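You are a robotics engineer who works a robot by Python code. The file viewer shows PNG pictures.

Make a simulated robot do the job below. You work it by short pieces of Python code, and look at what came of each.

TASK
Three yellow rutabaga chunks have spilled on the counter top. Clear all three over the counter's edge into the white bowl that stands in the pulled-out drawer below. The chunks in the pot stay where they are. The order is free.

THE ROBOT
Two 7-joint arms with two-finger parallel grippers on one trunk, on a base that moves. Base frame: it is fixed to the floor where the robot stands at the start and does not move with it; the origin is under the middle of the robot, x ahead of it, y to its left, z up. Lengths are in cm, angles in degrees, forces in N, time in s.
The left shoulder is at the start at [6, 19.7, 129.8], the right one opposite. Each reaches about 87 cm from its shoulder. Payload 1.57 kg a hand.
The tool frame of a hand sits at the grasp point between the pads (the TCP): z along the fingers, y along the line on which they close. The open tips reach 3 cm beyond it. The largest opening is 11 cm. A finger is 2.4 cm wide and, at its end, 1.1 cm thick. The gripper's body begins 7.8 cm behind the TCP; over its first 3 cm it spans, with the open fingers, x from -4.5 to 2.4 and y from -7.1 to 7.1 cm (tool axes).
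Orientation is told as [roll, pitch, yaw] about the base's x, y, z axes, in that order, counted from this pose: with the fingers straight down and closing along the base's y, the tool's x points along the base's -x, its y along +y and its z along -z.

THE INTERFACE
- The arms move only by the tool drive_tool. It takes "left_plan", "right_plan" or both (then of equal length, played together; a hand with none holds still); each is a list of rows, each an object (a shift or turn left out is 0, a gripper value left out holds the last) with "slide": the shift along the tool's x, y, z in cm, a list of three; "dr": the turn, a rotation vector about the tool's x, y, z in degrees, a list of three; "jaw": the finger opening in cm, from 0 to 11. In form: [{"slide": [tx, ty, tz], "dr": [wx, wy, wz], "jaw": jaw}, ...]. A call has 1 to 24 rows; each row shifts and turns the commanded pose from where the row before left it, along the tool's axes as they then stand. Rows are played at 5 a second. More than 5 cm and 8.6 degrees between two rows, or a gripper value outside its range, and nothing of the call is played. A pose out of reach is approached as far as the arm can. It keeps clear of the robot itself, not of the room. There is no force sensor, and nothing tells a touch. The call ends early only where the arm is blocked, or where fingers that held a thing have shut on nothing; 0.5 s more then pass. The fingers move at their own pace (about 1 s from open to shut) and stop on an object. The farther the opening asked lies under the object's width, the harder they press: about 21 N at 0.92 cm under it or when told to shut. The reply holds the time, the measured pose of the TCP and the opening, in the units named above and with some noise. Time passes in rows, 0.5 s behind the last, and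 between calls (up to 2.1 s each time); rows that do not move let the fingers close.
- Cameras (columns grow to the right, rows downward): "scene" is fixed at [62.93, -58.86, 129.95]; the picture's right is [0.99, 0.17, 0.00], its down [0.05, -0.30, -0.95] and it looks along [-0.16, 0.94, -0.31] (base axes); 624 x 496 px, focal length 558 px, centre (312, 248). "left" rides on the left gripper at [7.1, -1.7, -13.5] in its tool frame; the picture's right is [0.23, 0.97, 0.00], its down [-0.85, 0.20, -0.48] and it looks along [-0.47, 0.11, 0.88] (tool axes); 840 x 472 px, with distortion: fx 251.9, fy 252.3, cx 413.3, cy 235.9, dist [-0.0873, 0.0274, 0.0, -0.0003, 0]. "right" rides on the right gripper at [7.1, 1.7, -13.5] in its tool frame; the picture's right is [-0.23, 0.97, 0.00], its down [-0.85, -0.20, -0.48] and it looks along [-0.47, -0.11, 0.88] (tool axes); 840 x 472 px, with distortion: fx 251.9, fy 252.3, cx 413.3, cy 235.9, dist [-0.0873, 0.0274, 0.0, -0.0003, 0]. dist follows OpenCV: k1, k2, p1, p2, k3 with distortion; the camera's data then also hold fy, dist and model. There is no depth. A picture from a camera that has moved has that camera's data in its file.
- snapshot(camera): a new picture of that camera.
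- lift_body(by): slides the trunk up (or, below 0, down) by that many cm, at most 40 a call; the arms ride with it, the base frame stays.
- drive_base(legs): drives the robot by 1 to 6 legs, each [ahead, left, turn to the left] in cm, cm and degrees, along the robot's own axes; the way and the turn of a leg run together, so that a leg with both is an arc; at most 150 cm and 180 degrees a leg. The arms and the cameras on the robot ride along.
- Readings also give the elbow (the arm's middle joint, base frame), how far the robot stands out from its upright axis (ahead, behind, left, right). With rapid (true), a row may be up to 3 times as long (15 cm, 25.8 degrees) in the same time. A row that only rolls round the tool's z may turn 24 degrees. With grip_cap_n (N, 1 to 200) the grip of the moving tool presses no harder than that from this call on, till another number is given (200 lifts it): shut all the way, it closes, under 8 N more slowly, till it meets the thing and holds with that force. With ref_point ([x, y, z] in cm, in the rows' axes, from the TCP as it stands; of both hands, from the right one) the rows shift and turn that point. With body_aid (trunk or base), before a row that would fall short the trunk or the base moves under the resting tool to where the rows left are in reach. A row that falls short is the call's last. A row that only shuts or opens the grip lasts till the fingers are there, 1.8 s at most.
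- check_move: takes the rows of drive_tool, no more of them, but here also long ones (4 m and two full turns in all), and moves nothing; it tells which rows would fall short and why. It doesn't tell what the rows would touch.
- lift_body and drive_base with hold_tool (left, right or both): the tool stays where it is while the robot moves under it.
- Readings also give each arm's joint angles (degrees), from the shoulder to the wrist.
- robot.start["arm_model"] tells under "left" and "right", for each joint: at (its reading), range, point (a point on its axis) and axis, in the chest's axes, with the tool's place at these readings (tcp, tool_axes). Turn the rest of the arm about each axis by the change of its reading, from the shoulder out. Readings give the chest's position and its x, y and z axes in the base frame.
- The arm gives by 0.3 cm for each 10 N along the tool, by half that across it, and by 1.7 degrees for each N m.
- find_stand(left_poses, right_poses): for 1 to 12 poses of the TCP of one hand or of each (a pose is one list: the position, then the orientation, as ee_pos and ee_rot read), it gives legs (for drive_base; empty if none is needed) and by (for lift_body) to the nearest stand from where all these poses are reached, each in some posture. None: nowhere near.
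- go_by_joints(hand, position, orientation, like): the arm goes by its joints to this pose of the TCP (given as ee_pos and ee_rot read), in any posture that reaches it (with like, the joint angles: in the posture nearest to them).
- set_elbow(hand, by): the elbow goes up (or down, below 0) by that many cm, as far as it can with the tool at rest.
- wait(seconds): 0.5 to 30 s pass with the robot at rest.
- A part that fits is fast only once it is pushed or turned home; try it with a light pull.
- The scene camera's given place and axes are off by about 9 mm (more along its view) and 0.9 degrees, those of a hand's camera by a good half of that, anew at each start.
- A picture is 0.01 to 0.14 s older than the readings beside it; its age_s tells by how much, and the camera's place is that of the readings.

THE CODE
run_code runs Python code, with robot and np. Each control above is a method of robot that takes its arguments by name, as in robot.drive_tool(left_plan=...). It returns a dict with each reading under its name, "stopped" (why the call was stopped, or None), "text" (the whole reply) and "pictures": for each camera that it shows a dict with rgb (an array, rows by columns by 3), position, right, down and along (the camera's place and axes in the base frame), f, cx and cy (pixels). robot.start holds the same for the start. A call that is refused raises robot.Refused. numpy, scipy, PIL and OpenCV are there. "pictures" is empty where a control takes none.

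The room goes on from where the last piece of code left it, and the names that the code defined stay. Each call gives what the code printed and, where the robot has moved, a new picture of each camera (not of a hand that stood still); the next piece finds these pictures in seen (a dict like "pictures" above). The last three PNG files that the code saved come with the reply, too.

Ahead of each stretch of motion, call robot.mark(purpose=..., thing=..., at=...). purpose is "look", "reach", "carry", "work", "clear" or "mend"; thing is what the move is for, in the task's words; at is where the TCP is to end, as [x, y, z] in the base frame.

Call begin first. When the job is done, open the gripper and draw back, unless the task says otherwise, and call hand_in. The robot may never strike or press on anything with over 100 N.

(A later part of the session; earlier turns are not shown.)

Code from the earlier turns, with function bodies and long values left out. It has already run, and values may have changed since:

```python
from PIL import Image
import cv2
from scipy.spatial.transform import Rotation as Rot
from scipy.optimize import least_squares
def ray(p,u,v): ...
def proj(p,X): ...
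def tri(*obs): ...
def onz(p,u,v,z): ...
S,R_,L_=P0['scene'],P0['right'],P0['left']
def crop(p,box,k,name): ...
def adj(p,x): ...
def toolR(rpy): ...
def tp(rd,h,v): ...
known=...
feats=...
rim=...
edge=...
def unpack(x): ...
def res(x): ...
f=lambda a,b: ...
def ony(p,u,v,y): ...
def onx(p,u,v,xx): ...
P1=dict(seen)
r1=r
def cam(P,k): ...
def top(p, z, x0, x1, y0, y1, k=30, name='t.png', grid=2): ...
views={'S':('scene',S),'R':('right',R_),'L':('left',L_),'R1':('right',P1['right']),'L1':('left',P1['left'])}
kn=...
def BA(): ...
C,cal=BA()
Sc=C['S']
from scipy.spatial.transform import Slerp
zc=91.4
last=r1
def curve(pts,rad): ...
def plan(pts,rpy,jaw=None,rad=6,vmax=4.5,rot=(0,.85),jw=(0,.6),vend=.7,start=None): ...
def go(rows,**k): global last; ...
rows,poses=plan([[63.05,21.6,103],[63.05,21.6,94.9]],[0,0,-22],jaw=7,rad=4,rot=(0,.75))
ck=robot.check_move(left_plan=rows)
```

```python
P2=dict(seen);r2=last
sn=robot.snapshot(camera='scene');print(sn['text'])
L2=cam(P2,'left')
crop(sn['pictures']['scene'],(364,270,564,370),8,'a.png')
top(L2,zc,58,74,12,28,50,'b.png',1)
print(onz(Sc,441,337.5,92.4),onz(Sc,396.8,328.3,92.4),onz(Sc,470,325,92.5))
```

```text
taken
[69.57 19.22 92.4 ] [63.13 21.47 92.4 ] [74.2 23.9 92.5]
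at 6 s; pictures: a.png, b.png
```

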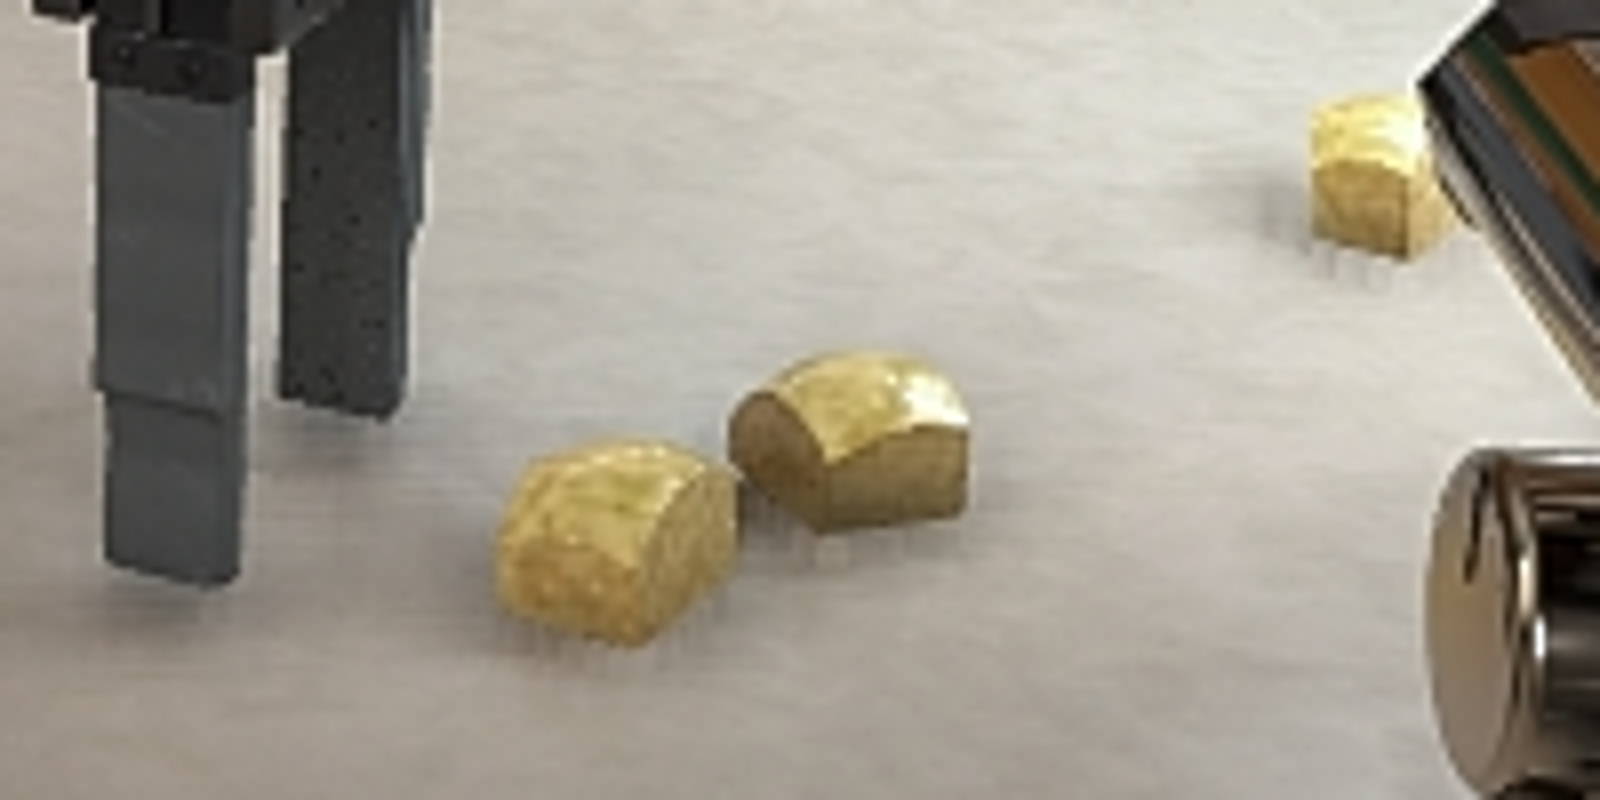

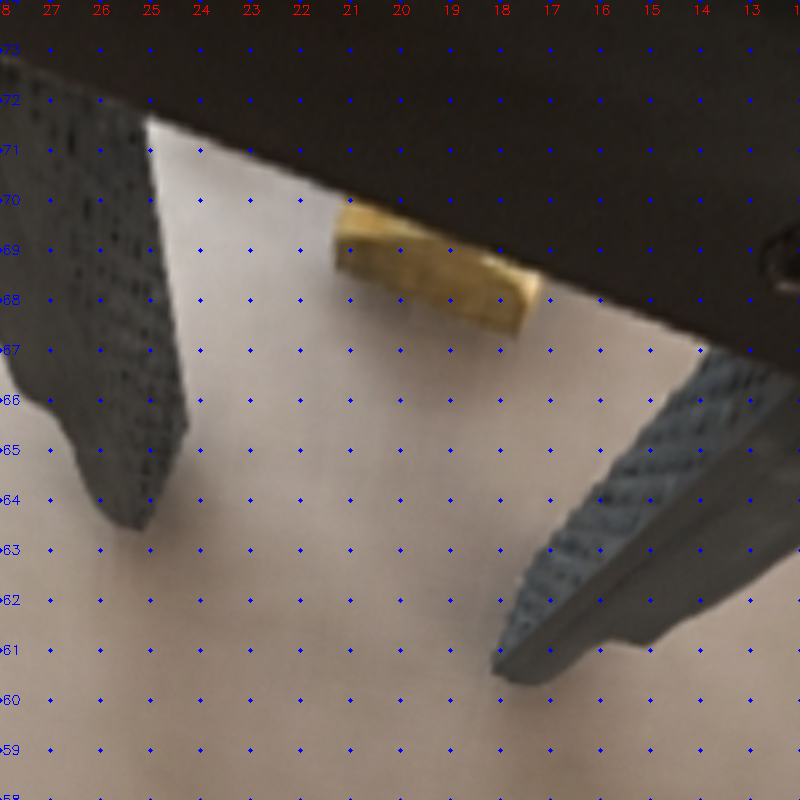

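```python
rows,poses=plan([[69.45,18.95,94.9]],[0,0,-22],jaw=5.8,jw=(0,.4),vmax=2.5)
print(len(rows),robot.check_move(left_plan=rows)['text'])
robot.mark(purpose="mend",thing="nearest rutabaga chunk, at its new place",at=[69.45,18.95,94.9])
go(rows);
```

```text
5 every row is in reach
{'stopped': None, 'time_s': 7.9, 'left_ee_pos': [69.48, 18.95, 95.06], 'left_ee_rot': [-0.3, 0.0, -22.0], 'left_width': 5.79, 'left_joint angles': [23.6, 56.5, 2.8, 91.5, -4.2, 32.1, -40.5], 'left_elbow': [50.91, 12.52, 143.92], 'chest position': [19.52, -18.12, 129.66], 'right_ee_pos': [57.16, -15.16, 113.75]}
at 8 s; pictures: scene, left
```

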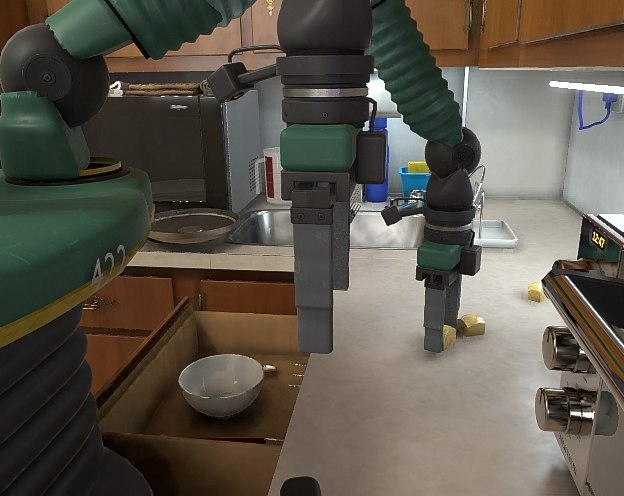

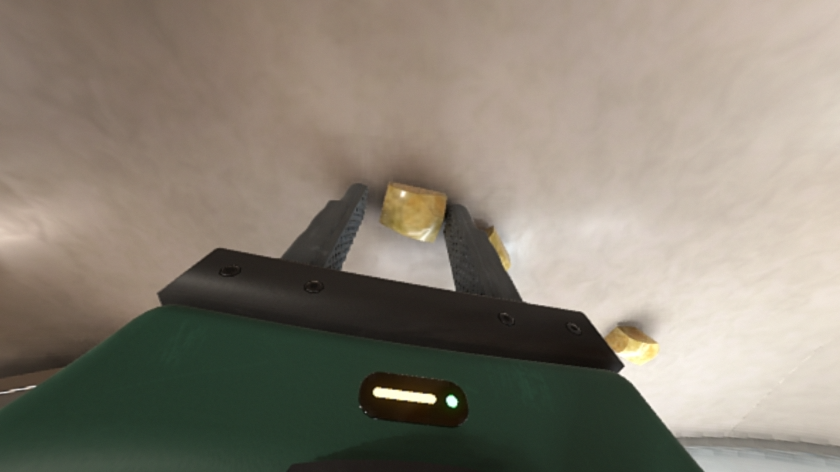

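```python
P3=dict(seen)
robot.mark(purpose="reach",thing="nearest rutabaga chunk",at=[69.55,19.2,94.95])
go([{'slide':[0,.3,.1],'jaw':5.0},{'jaw':0}],grip_cap_n=12)
B0=np.array([33.07,26.61])
sil=[(201,430),(225,520),(280,595),(340,640),(400,668),(500,700),(630,652),(700,590),(760,510),(795,420)]
print([(z,round(min(np.linalg.norm(onz(Sc,150+a/7,320+b/7,z)[:2]-B0) for a,b in sil),1)) for z in np.arange(71,80,1.)])
rows,poses=plan([[69.3,19.2,101.5],[34,26.6,100],[34,26.6,78.4]],[0,0,5],rad=[4,12],rot=(.15,.75))
print(len(rows),robot.check_move(left_plan=rows)['text']);print(np.array([p for p,_ in poses]).round(1))
```

```text
{'stopped': None, 'time_s': 9.4, 'left_ee_pos': [69.67, 19.31, 94.99], 'left_ee_rot': [-0.1, 0.2, -21.9], 'left_width': 4.02, 'left_joint angles': [23.7, 57.1, 2.6, 90.4, -4.3, 32.7, -40.6], 'left_elbow': [51.03, 12.5, 143.33], 'chest position': [19.49, -18.14, 129.66], 'right_ee_pos': [57.14, -15.17, 113.75]}
[(np.float64(71.0), np.float64(1.8)), (np.float64(72.0), np.float64(3.2)), (np.float64(73.0), np.float64(4.1)), (np.float64(74.0), np.float64(5.1)), (np.float64(75.0), np.float64(5.9)), (np.float64(76.0), np.float64(6.5)), (np.float64(77.0), np.float64(7.1)), (np.float64(78.0), np.float64(7.3)), (np.float64(79.0), np.float64(7.4))]
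17 every row is in reach
[[ 69.6  19.3  96.4]
 [ 69.3  19.3  98.9]
 [ 66.7  19.7 101.2]
 [ 62.4  20.6 101.2]
 [ 58.2  21.5 101. ]
 [ 53.9  22.4 100.8]
 [ 49.6  23.3 100.7]
 [ 45.3  24.2 100.5]
 [ 41.1  25.1  99.7]
 [ 37.4  25.9  97.6]
 [ 35.   26.4  94. ]
 [ 34.1  26.6  89.9]
 [ 34.   26.6  86.2]
 [ 34.   26.6  83.3]
 [ 34.   26.6  81. ]
 [ 34.   26.6  79.4]
 [ 34.   26.6  78.4]]
at 9 s; pictures: scene, left
```

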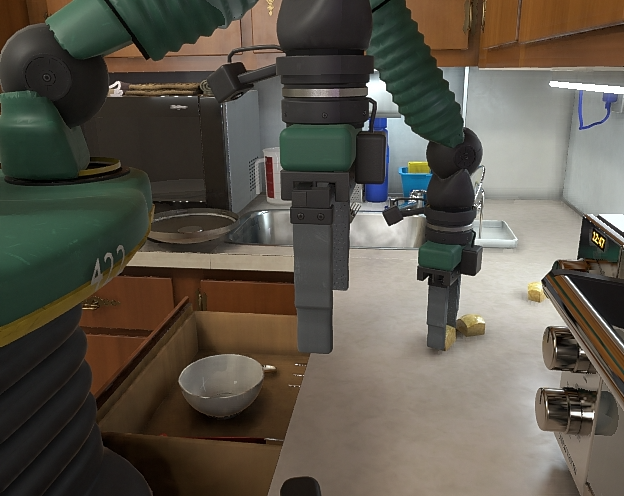

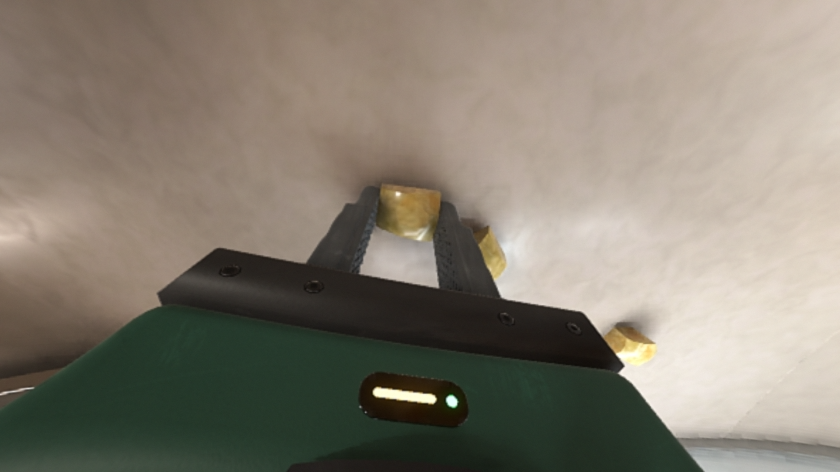

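```python
P4=dict(seen)
rows,poses=plan([[69.3,19.2,101.5],[34,26.6,100],[34,26.6,78.0]],[0,0,5],rad=[4,12],rot=(.15,.75))
robot.mark(purpose="carry",thing="first rutabaga chunk into the white bowl",at=[34,26.6,78.0])
go(rows);
```

```text
{'stopped': None, 'time_s': 13.2, 'left_ee_pos': [34.1, 26.51, 77.77], 'left_ee_rot': [0.1, -0.1, 5.0], 'left_width': 3.95, 'left_joint angles': [68.8, 77.6, -1.9, 117.7, -7.2, -15.6, -57.2], 'left_elbow': [36.16, 30.29, 133.03], 'chest position': [19.33, -18.07, 129.64], 'right_ee_pos': [57.17, -15.14, 113.75]}
at 13 s; pictures: scene, left
```

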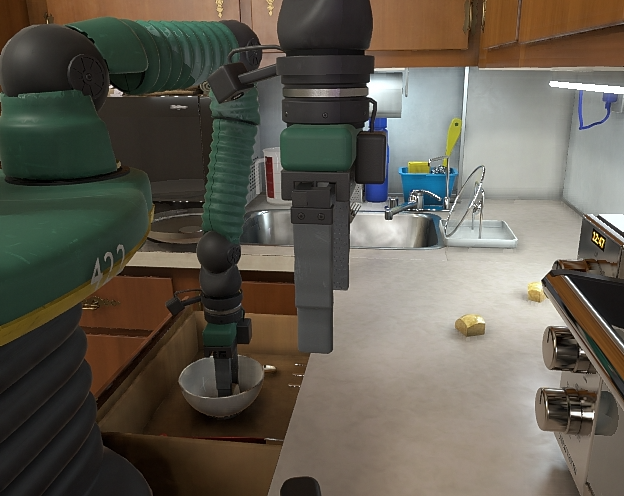

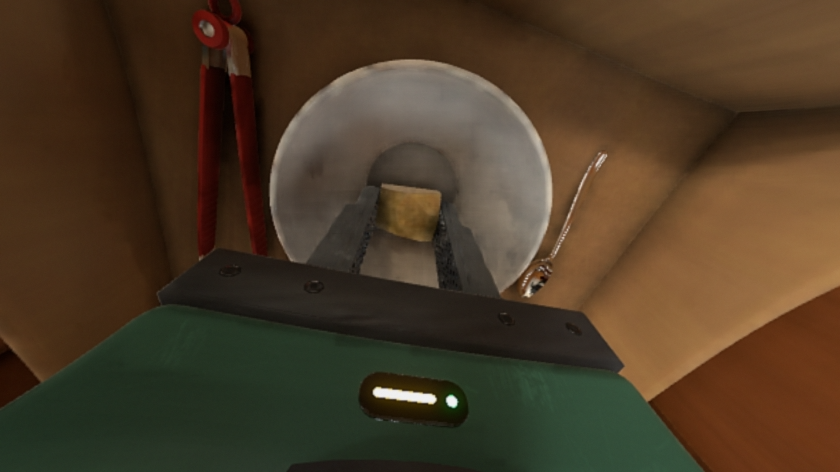

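```python
P5=dict(seen)
robot.mark(purpose="clear",thing="first rutabaga chunk",at=[34,26.6,78.0])
go([{'jaw':5.2}])
rpy=[0,-10,20];G=np.array([74.25,23.9,92.05])-3*toolR(rpy)[:,2]
rows,poses=plan([[34.1,26.5,100],[G[0]-1,G[1]-.4,101],G],rpy,jaw=6.8,rad=[12,4],rot=(.25,.8),jw=(.3,.7))
ck=robot.check_move(left_plan=rows)['text'];print(len(rows),ck,G)
if ck.startswith('every'):
    robot.mark(purpose="reach",thing="second rutabaga chunk",at=G.round(1).tolist())
    go(rows)
```

```text
{'stopped': None, 'time_s': 13.7, 'left_ee_pos': [33.92, 26.53, 77.8], 'left_ee_rot': [0.1, 0.0, 5.0], 'left_width': 5.16, 'left_joint angles': [68.8, 77.5, -1.9, 117.8, -7.1, -15.6, -57.2], 'left_elbow': [36.55, 30.21, 133.05], 'chest position': [19.33, -18.1, 129.64], 'right_ee_pos': [57.16, -15.15, 113.74]}
18 every row is in reach [73.76047227 23.72182648 95.00442326]
{'stopped': None, 'time_s': 17.8, 'left_ee_pos': [74.0, 23.58, 95.07], 'left_ee_rot': [-0.3, -9.9, 19.7], 'left_width': 6.76, 'left_joint angles': [20.9, 59.2, -6.0, 86.5, 14.4, 24.9, -16.3], 'left_elbow': [51.59, 12.23, 142.75], 'chest position': [19.63, -18.21, 129.7], 'right_ee_pos': [57.17, -15.15, 113.74]}
at 18 s; pictures: scene, left
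```

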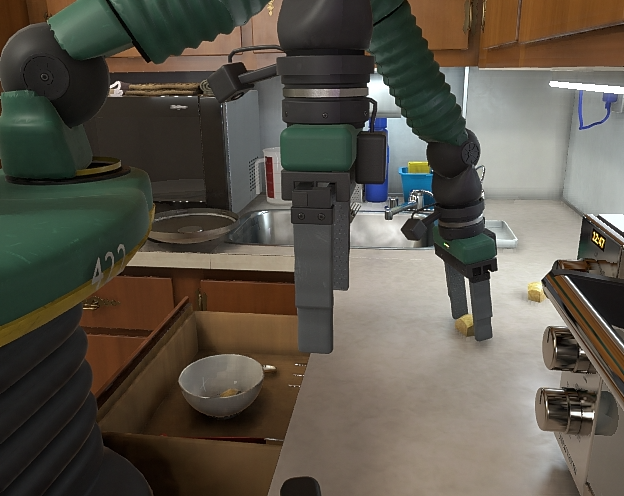

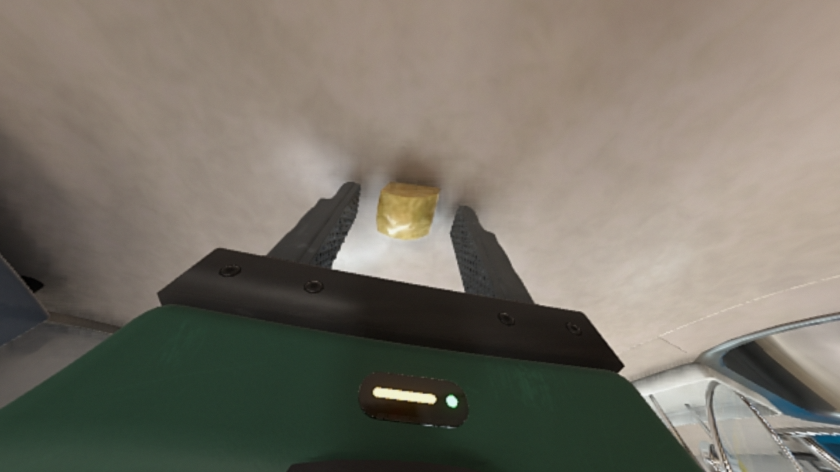

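```python
P6=dict(seen)
print('first chunk top',ony(Sc,229,392,26.6))
go([{'jaw':0}],grip_cap_n=12)
T=[31.0,26.4,79.2]
rows,poses=plan([[73,23.4,101],[T[0],T[1],100],T],[0,0,10],rad=[4,12],rot=(.15,.75))
ck=robot.check_move(left_plan=rows)['text'];print(len(rows),ck)
if ck.startswith('every') and 3<last['left_width']<4.6:
    robot.mark(purpose="carry",thing="second rutabaga chunk into the white bowl",at=T)
    go(rows)
```

```text
first chunk top [34.2 26.6 75.7]
{'stopped': None, 'time_s': 19.6, 'left_ee_pos': [73.87, 23.66, 95.17], 'left_ee_rot': [-0.2, -10.0, 19.7], 'left_width': 3.77, 'left_joint angles': [20.8, 59.0, -6.1, 86.7, 14.3, 24.7, -16.2], 'left_elbow': [51.84, 11.76, 142.77], 'chest position': [19.61, -18.22, 129.7], 'right_ee_pos': [57.16, -15.15, 113.74]}
18 every row is in reach
{'stopped': None, 'time_s': 23.6, 'left_ee_pos': [31.02, 26.32, 79.06], 'left_ee_rot': [0.0, -0.2, 10.1], 'left_width': 3.74, 'left_joint angles': [75.7, 75.3, -1.4, 121.6, -5.6, -17.1, -60.6], 'left_elbow': [32.99, 31.43, 134.22], 'chest position': [19.48, -18.08, 129.9], 'right_ee_pos': [57.16, -15.14, 113.75]}
at 24 s; pictures: scene, left
```

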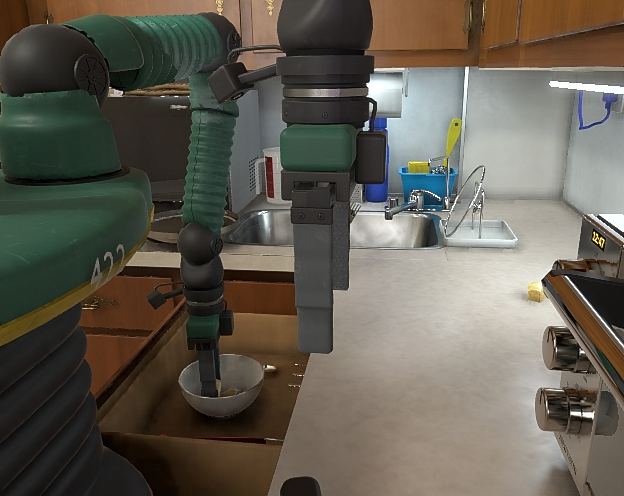

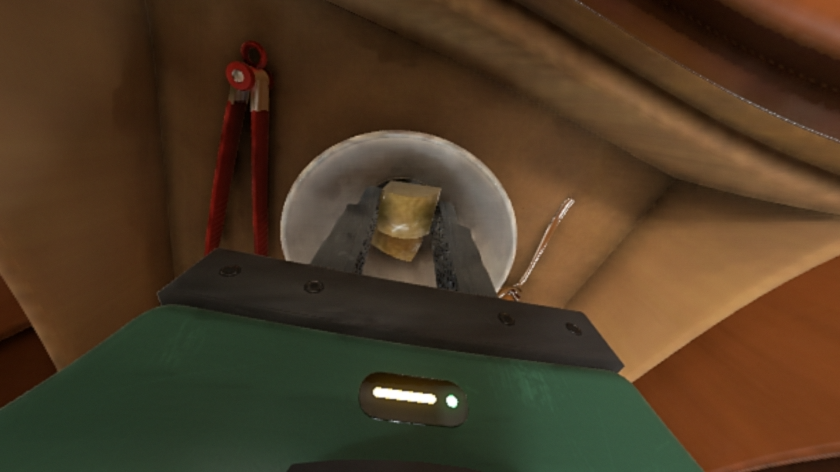

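```python
P7=dict(seen)
L4=cam(P4,'left')
top(L4,zc,82,96,34,48,55,'a.png',1)
top(Sc,zc,82,96,34,48,55,'b.png',1)
top(C['L1'],zc,82,96,34,48,55,'c.png',1)
print(tri((Sc,537,292),(L4,631,343),(C['R1'],766,261)))
```

```text
(array([87.21, 39.04, 92.45]), [0.09, 0.13, 0.05])
at 24 s; pictures: a.png, b.png, c.png
```

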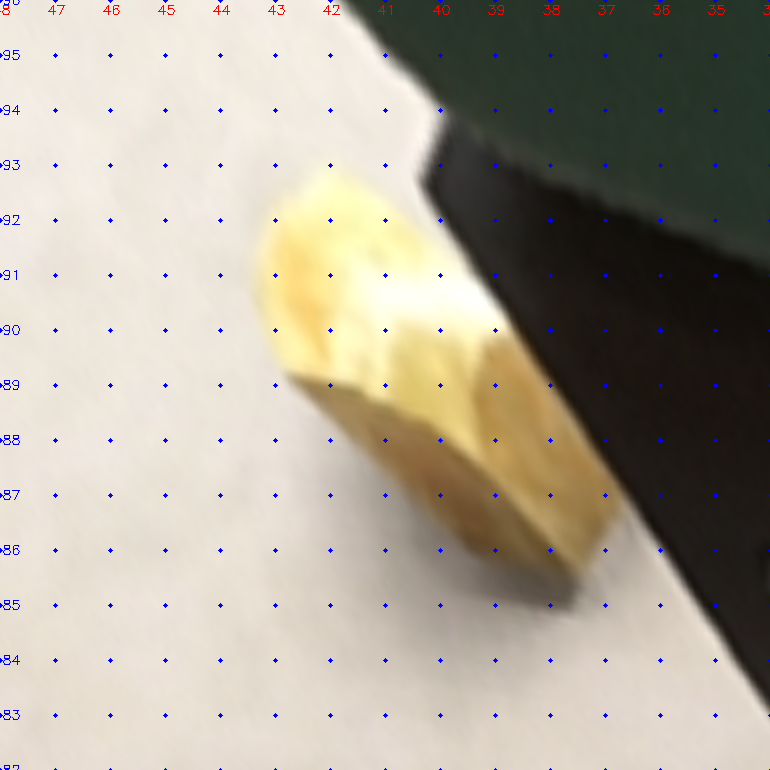

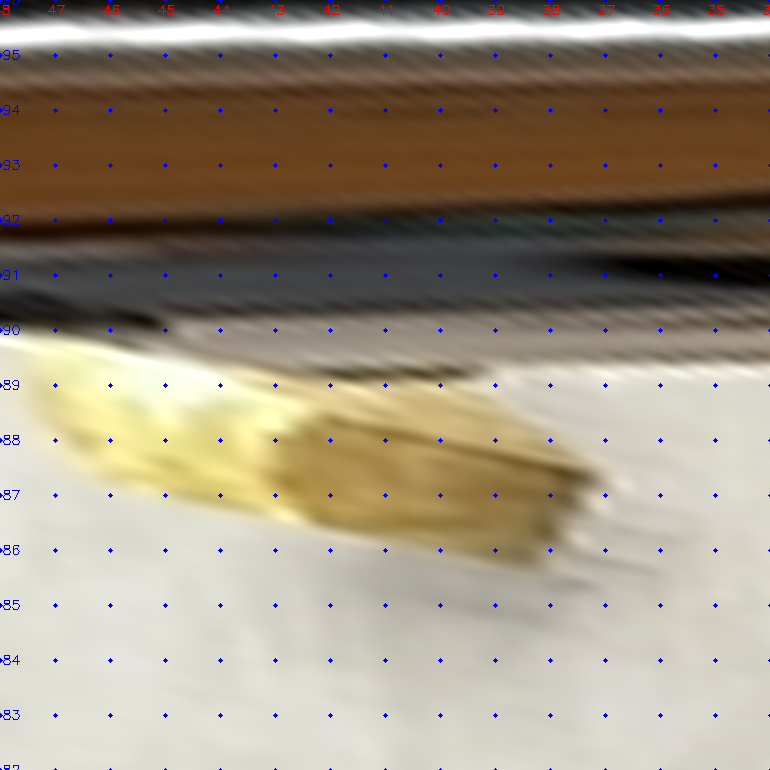

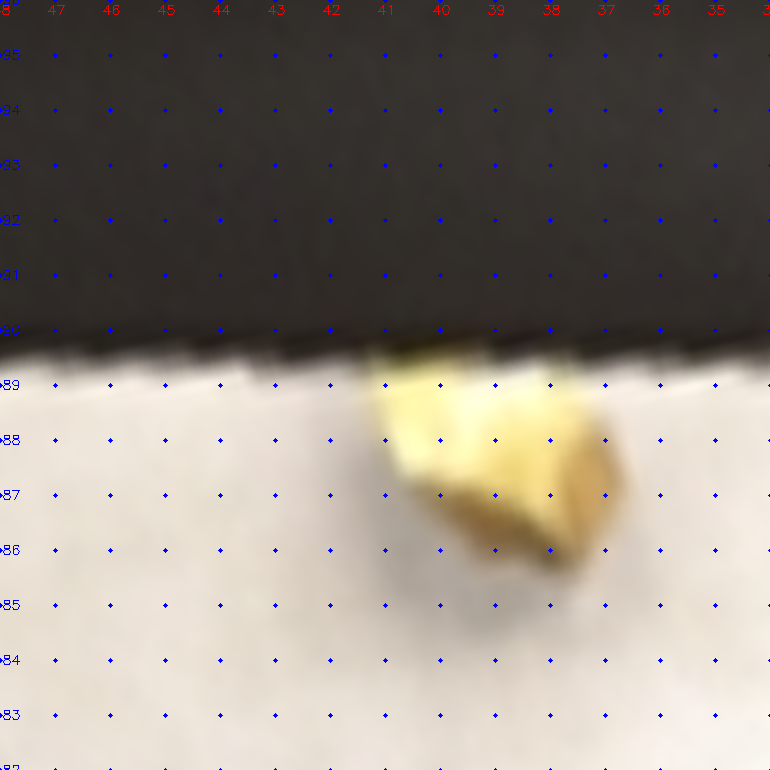

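```python
def look(p,X,half=3.5,n=420):
    o=np.array(p['position']);a=np.array(X)-o;a/=np.linalg.norm(a);rr=np.cross(a,[0,0,1]);rr/=np.linalg.norm(rr);dd=np.cross(a,rr)
    g=np.linspace(-half,half,n);U,V=np.meshgrid(g,g)
    uv=proj(p,np.array(X)+U.reshape(-1,1)*rr+V.reshape(-1,1)*dd).astype(np.float32).reshape(n,n,2)
    print('az',np.degrees(np.arctan2(a[1],a[0])).round(),'el',np.degrees(np.arcsin(-a[2])).round())
    return cv2.remap(np.ascontiguousarray(p['rgb']),uv[...,0],uv[...,1],cv2.INTER_CUBIC)
XC=[87.2,39.0,92.5]
Image.fromarray(np.hstack([look(p,XC) for p in (C['L1'],L4,C['R1'],cam(P7,'scene'))])).save('a.png')
for yaw in(60,68):
  for tilt in (40,50):
    for roll in (0,-8):
        rpy=[roll,-tilt,yaw];G=np.array([87.3,39.2,92.6])-3*toolR(rpy)[:,2]
        rows,poses=plan([[31,26.4,100],[G[0]-2,G[1]-4,100.5],G],rpy,jaw=6.5,rad=[12,4],rot=(.25,.85),jw=(.3,.7))
        W=G-24.3*toolR(rpy)[:,2]
        print(rpy,len(rows),W.round(1),np.linalg.norm(W-[25.3,1.5,129.8]).round(1),robot.check_move(left_plan=rows)['text'])
```

```text
az 20.0 el 51.0
az 37.0 el 28.0
az 55.0 el 28.0
az 76.0 el 21.0
[0, -40, 60] 21 [ 78.5  24.  113.5] 60.0 every row is in reach
[-8, -40, 60] 21 [ 75.3  26.1 113.3] 58.1 every row is in reach
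[0, -50, 60] 21 [ 76.8  21.1 110.1] 58.5 every row is in reach
[-8, -50, 60] 21 [ 73.7  23.2 110. ] 56.6 every row is in reach
[0, -40, 68] 21 [ 80.7  22.9 113.5] 61.6 every row is in reach
[-8, -40, 68] 21 [ 77.3  24.5 113.3] 59.2 every row is in reach
[0, -50, 68] 21 [ 79.5  19.8 110.1] 60.5 every row is in reach
[-8, -50, 68] 21 [ 76.   21.4 110. ] 58.0 every row is in reach
at 24 s; pictures: scene, a.png
```

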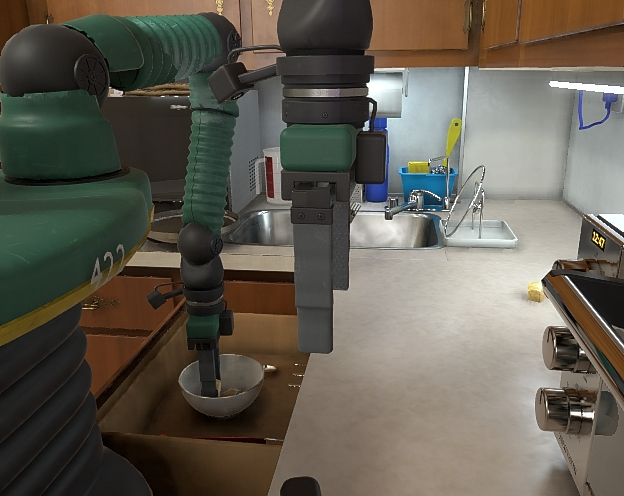

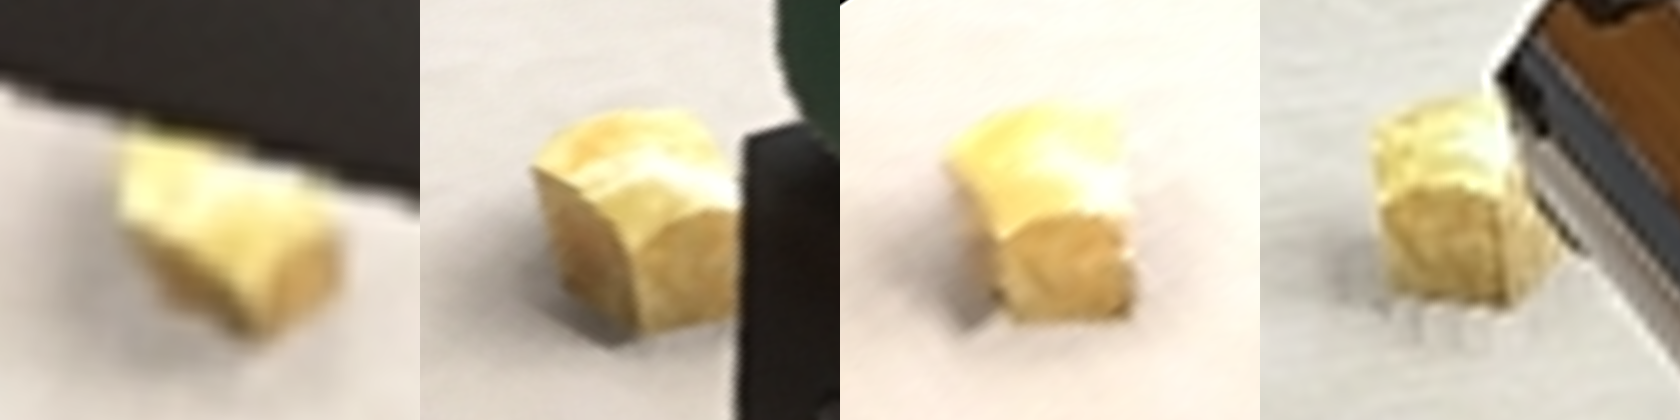

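```python
robot.mark(purpose="clear",thing="second rutabaga chunk",at=T)
go([{'jaw':5.0}])
rpy=[0,-48,65];G=np.array([87.4,39.6,92.7])-3*toolR(rpy)[:,2]
rows,poses=plan([[31,26.4,100],[G[0]-2,G[1]-4,100],G],rpy,jaw=6.5,rad=[12,4],rot=(.25,.85),jw=(.3,.7))
ck=robot.check_move(left_plan=rows)['text'];print(len(rows),ck,G)
if ck.startswith('every'):
    robot.mark(purpose="reach",thing="third rutabaga chunk",at=G.round(1).tolist())
    go(rows)
```

```text
{'stopped': None, 'time_s': 24.2, 'left_ee_pos': [31.1, 26.32, 79.29], 'left_ee_rot': [-0.1, -0.1, 10.1], 'left_width': 5.05, 'left_joint angles': [75.6, 75.1, -1.5, 121.7, -5.5, -16.9, -60.5], 'left_elbow': [32.7, 31.65, 134.34], 'chest position': [19.49, -18.11, 129.9], 'right_ee_pos': [57.17, -15.15, 113.74]}
21 every row is in reach [86.45780028 37.57944617 94.70739182]
{'stopped': None, 'time_s': 29.3, 'left_ee_pos': [86.15, 37.64, 94.62], 'left_ee_rot': [0.2, -48.1, 64.9], 'left_width': 6.39, 'left_joint angles': [21.9, 84.6, 3.8, 47.5, 100.8, -34.4, -73.5], 'left_elbow': [54.4, 12.75, 129.01], 'chest position': [19.69, -18.01, 129.79], 'right_ee_pos': [57.17, -15.15, 113.74]}
at 29 s; pictures: scene, left
```

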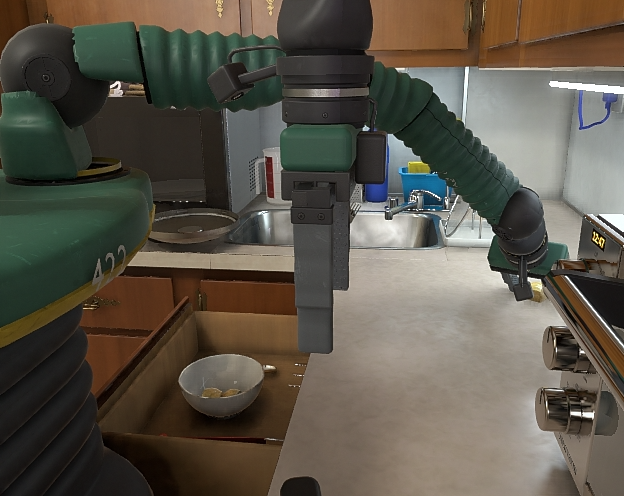

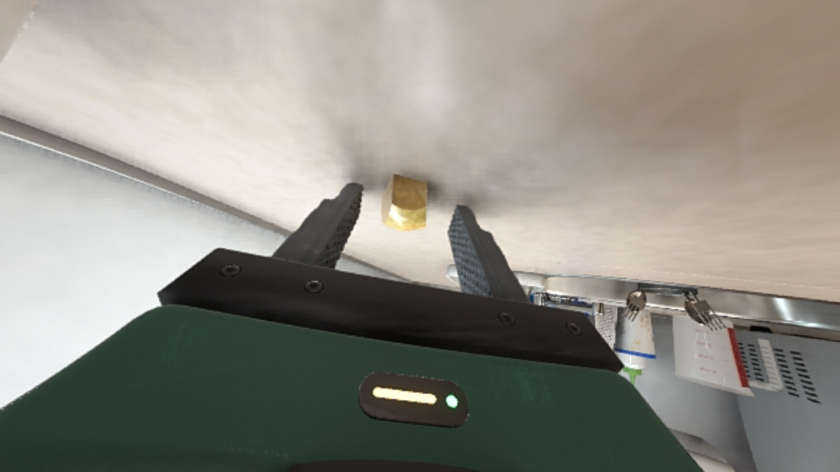

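```python
P8=dict(seen)
go([{'jaw':0}],grip_cap_n=12)
crop(P8['scene'],(170,340,280,430),9,'a.png')
T=[33.0,28.3,80.3]
p=np.array(last['left_ee_pos'])
for yaw in (20,40,60):
    rows,poses=plan([[p[0]-2,p[1]-2.5,100.5],[T[0],T[1],100],T],[0,0,yaw],rad=[4,12],rot=(.12,.75))
    print(yaw,len(rows),robot.check_move(left_plan=rows)['text'])
```

```text
{'stopped': None, 'time_s': 31.6, 'left_ee_pos': [86.15, 37.65, 94.62], 'left_ee_rot': [0.3, -48.0, 64.9], 'left_width': 2.98, 'left_joint angles': [22.0, 84.5, 3.9, 47.7, 100.8, -34.6, -73.7], 'left_elbow': [54.4, 12.75, 129.01], 'chest position': [19.69, -18.02, 129.79], 'right_ee_pos': [57.17, -15.15, 113.75]}
20 20 every row is in reach
40 20 every row is in reach
60 20 every row is in reach
at 32 s; pictures: scene, left, a.png
```

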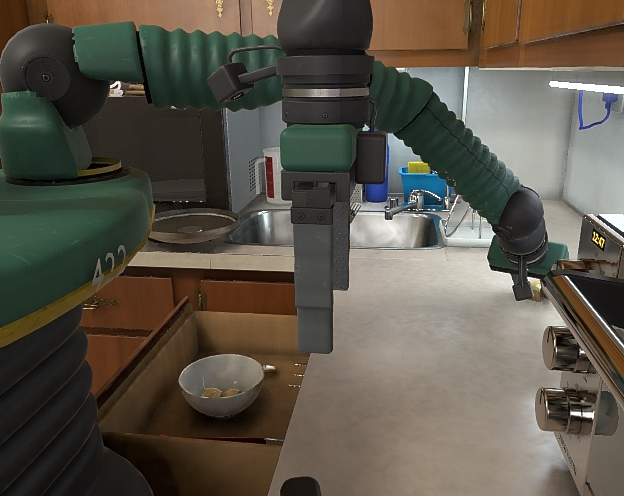

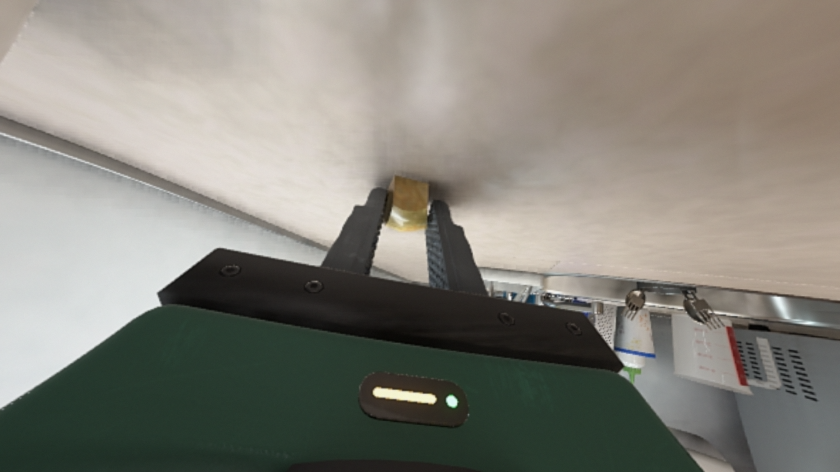

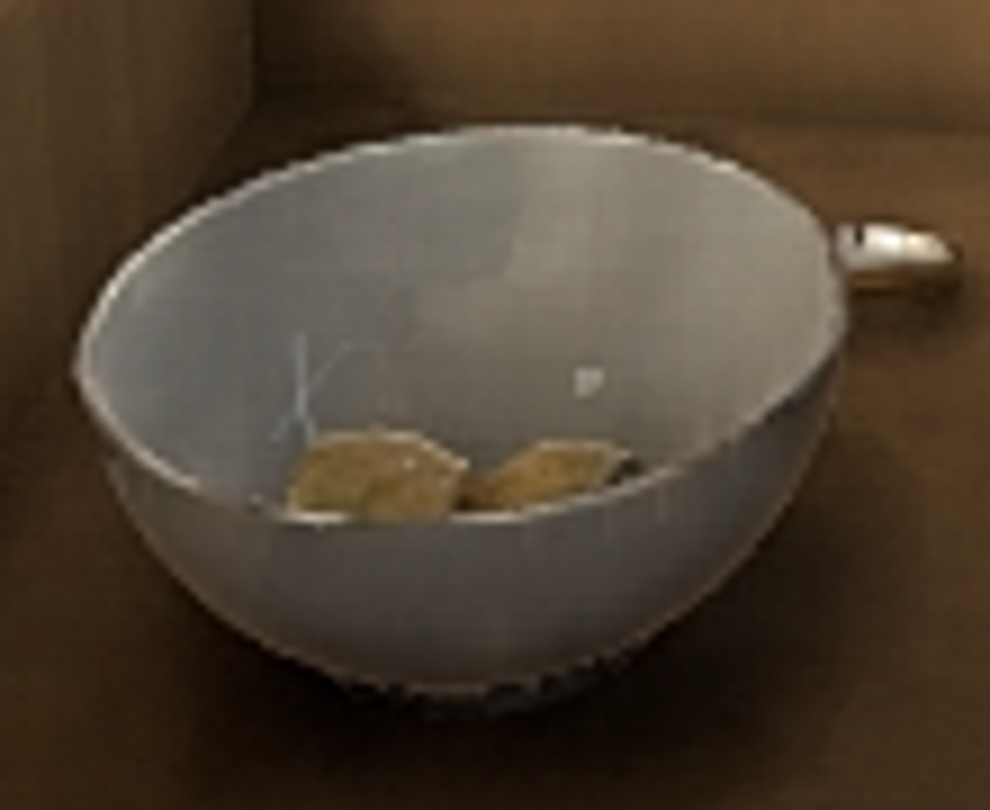

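```python
T=[33.6,29.4,80.2]
rows,poses=plan([[p[0]-2,p[1]-2.5,100.5],[T[0],T[1],100.5],T],[0,0,60],rad=[4,12],rot=(.12,.75))
ck=robot.check_move(left_plan=rows)['text'];print(len(rows),ck)
if ck.startswith('every'):
    robot.mark(purpose="carry",thing="third rutabaga chunk into the white bowl",at=T)
    go(rows)
```

```text
20 every row is in reach
{'stopped': None, 'time_s': 36.1, 'left_ee_pos': [33.72, 29.43, 79.86], 'left_ee_rot': [-0.1, 0.0, 59.9], 'left_width': 2.96, 'left_joint angles': [87.1, 74.2, 12.1, 116.9, 47.2, -15.8, -69.9], 'left_elbow': [27.5, 32.19, 134.83], 'chest position': [19.45, -17.95, 129.69], 'right_ee_pos': [57.15, -15.14, 113.75]}
at 36 s; pictures: scene, left
```

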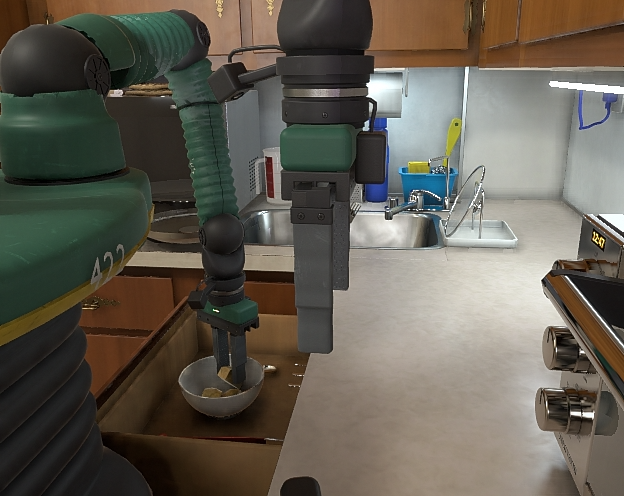

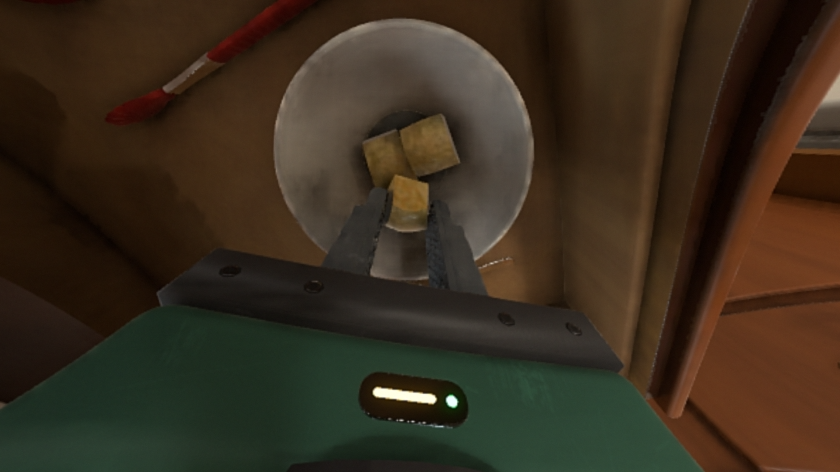

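```python
E=[33.7,29.4,103]
robot.mark(purpose="clear",thing="third rutabaga chunk",at=E)
go([{'jaw':4.5}])
rows,poses=plan([E],[0,0,60],jaw=11,jw=(.25,.95))
ck=robot.check_move(left_plan=rows)['text'];print(len(rows),ck)
if ck.startswith('every'): go(rows)
a=robot.snapshot(camera='scene')['pictures']['scene'];b=robot.snapshot(camera='left')['pictures']['left'];c=robot.snapshot(camera='right')['pictures']['right']
crop(a,(170,340,280,430),8,'a.png');crop(b,(330,60,530,220),5,'b.png');crop(c,(0,0,840,472),1,'c.png')
```

```text
{'stopped': None, 'time_s': 37.5, 'left_ee_pos': [33.84, 29.39, 79.94], 'left_ee_rot': [0.0, 0.1, 59.9], 'left_width': 4.44, 'left_joint angles': [86.8, 74.2, 12.0, 116.8, 47.5, -15.7, -69.9], 'left_elbow': [27.9, 32.12, 135.31], 'chest position': [19.47, -17.96, 129.69], 'right_ee_pos': [57.17, -15.14, 113.74]}
9 every row is in reach
{'stopped': None, 'time_s': 39.7, 'left_ee_pos': [33.63, 29.31, 103.09], 'left_ee_rot': [0.0, -0.3, 60.2], 'left_width': 11.0, 'left_joint angles': [44.5, 29.6, -31.4, 138.0, 44.6, 21.6, -54.6], 'left_elbow': [36.8, 15.08, 155.36], 'chest position': [19.37, -18.14, 129.73], 'right_ee_pos': [57.16, -15.18, 113.74]}
at 40 s; pictures: scene, left, a.png, b.png, c.png
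```

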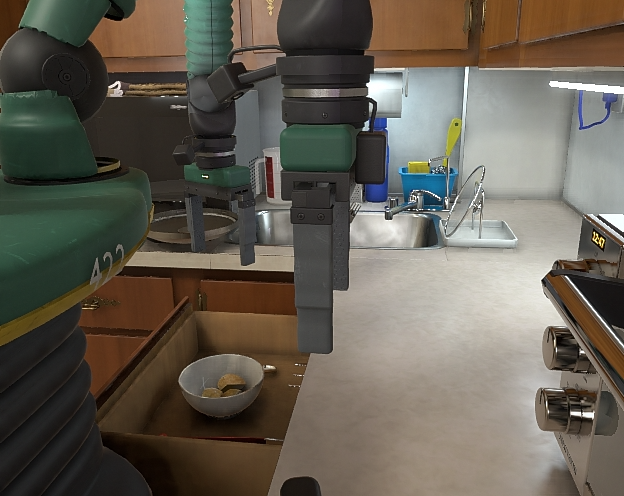

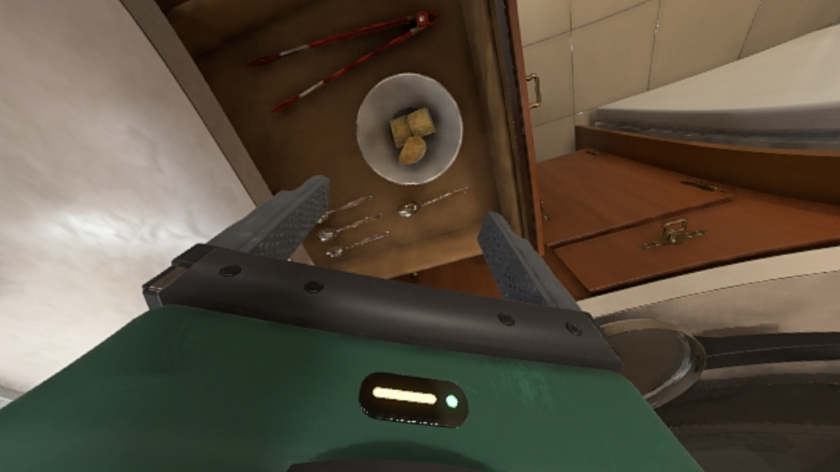

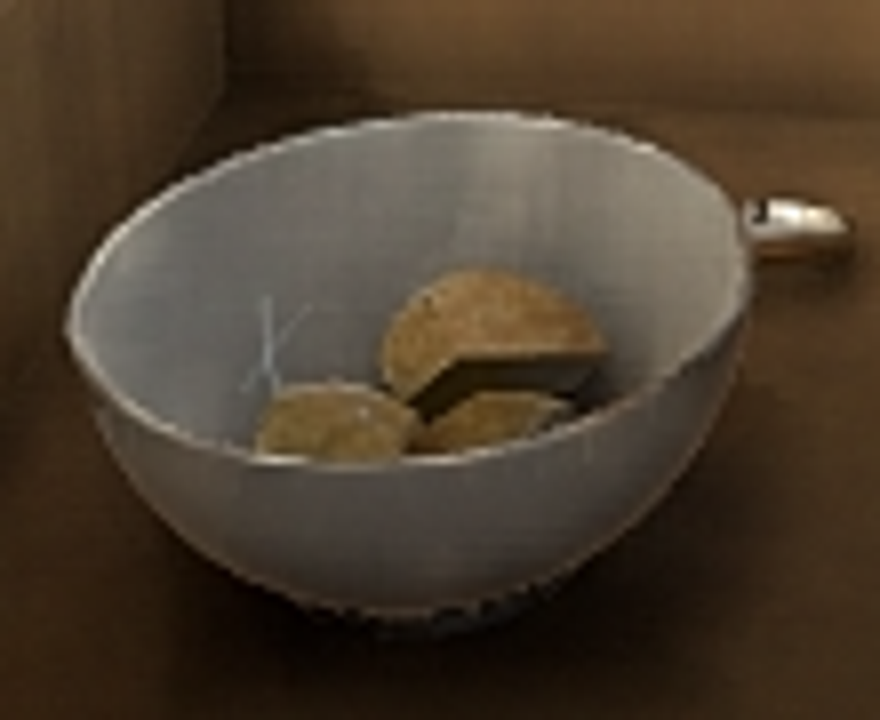

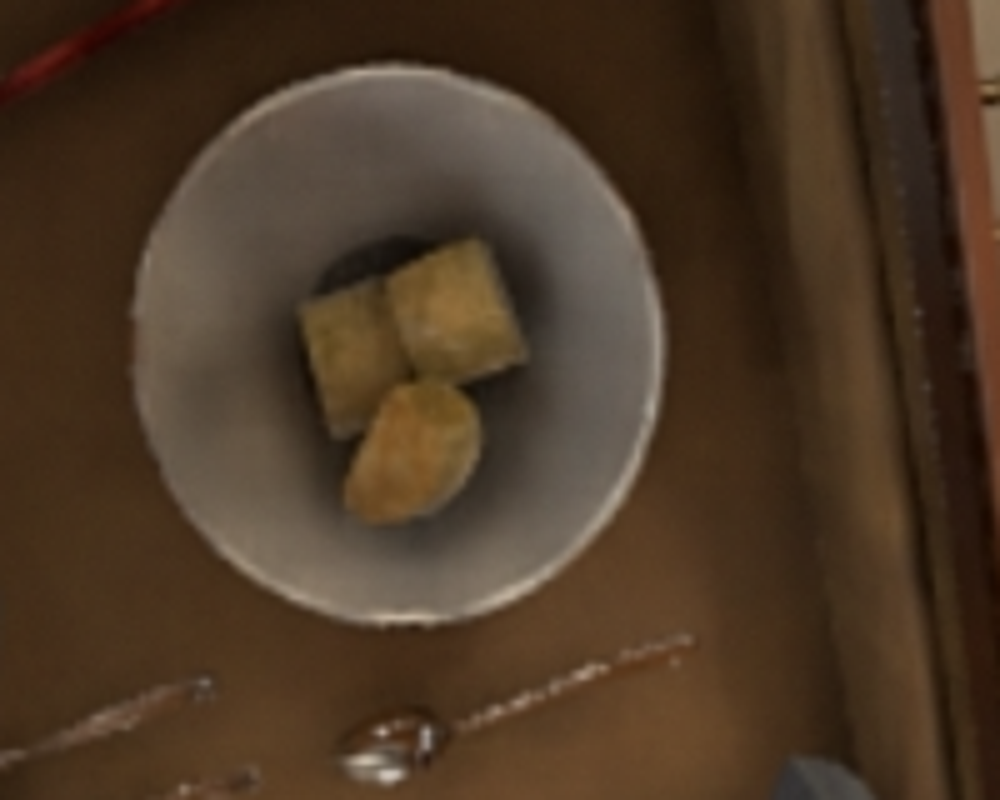

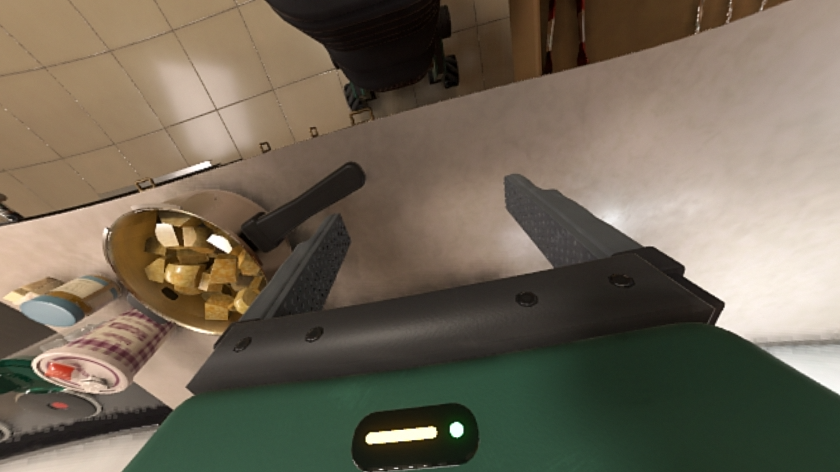

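Request:
hand_in()

```text
Handed in.
```

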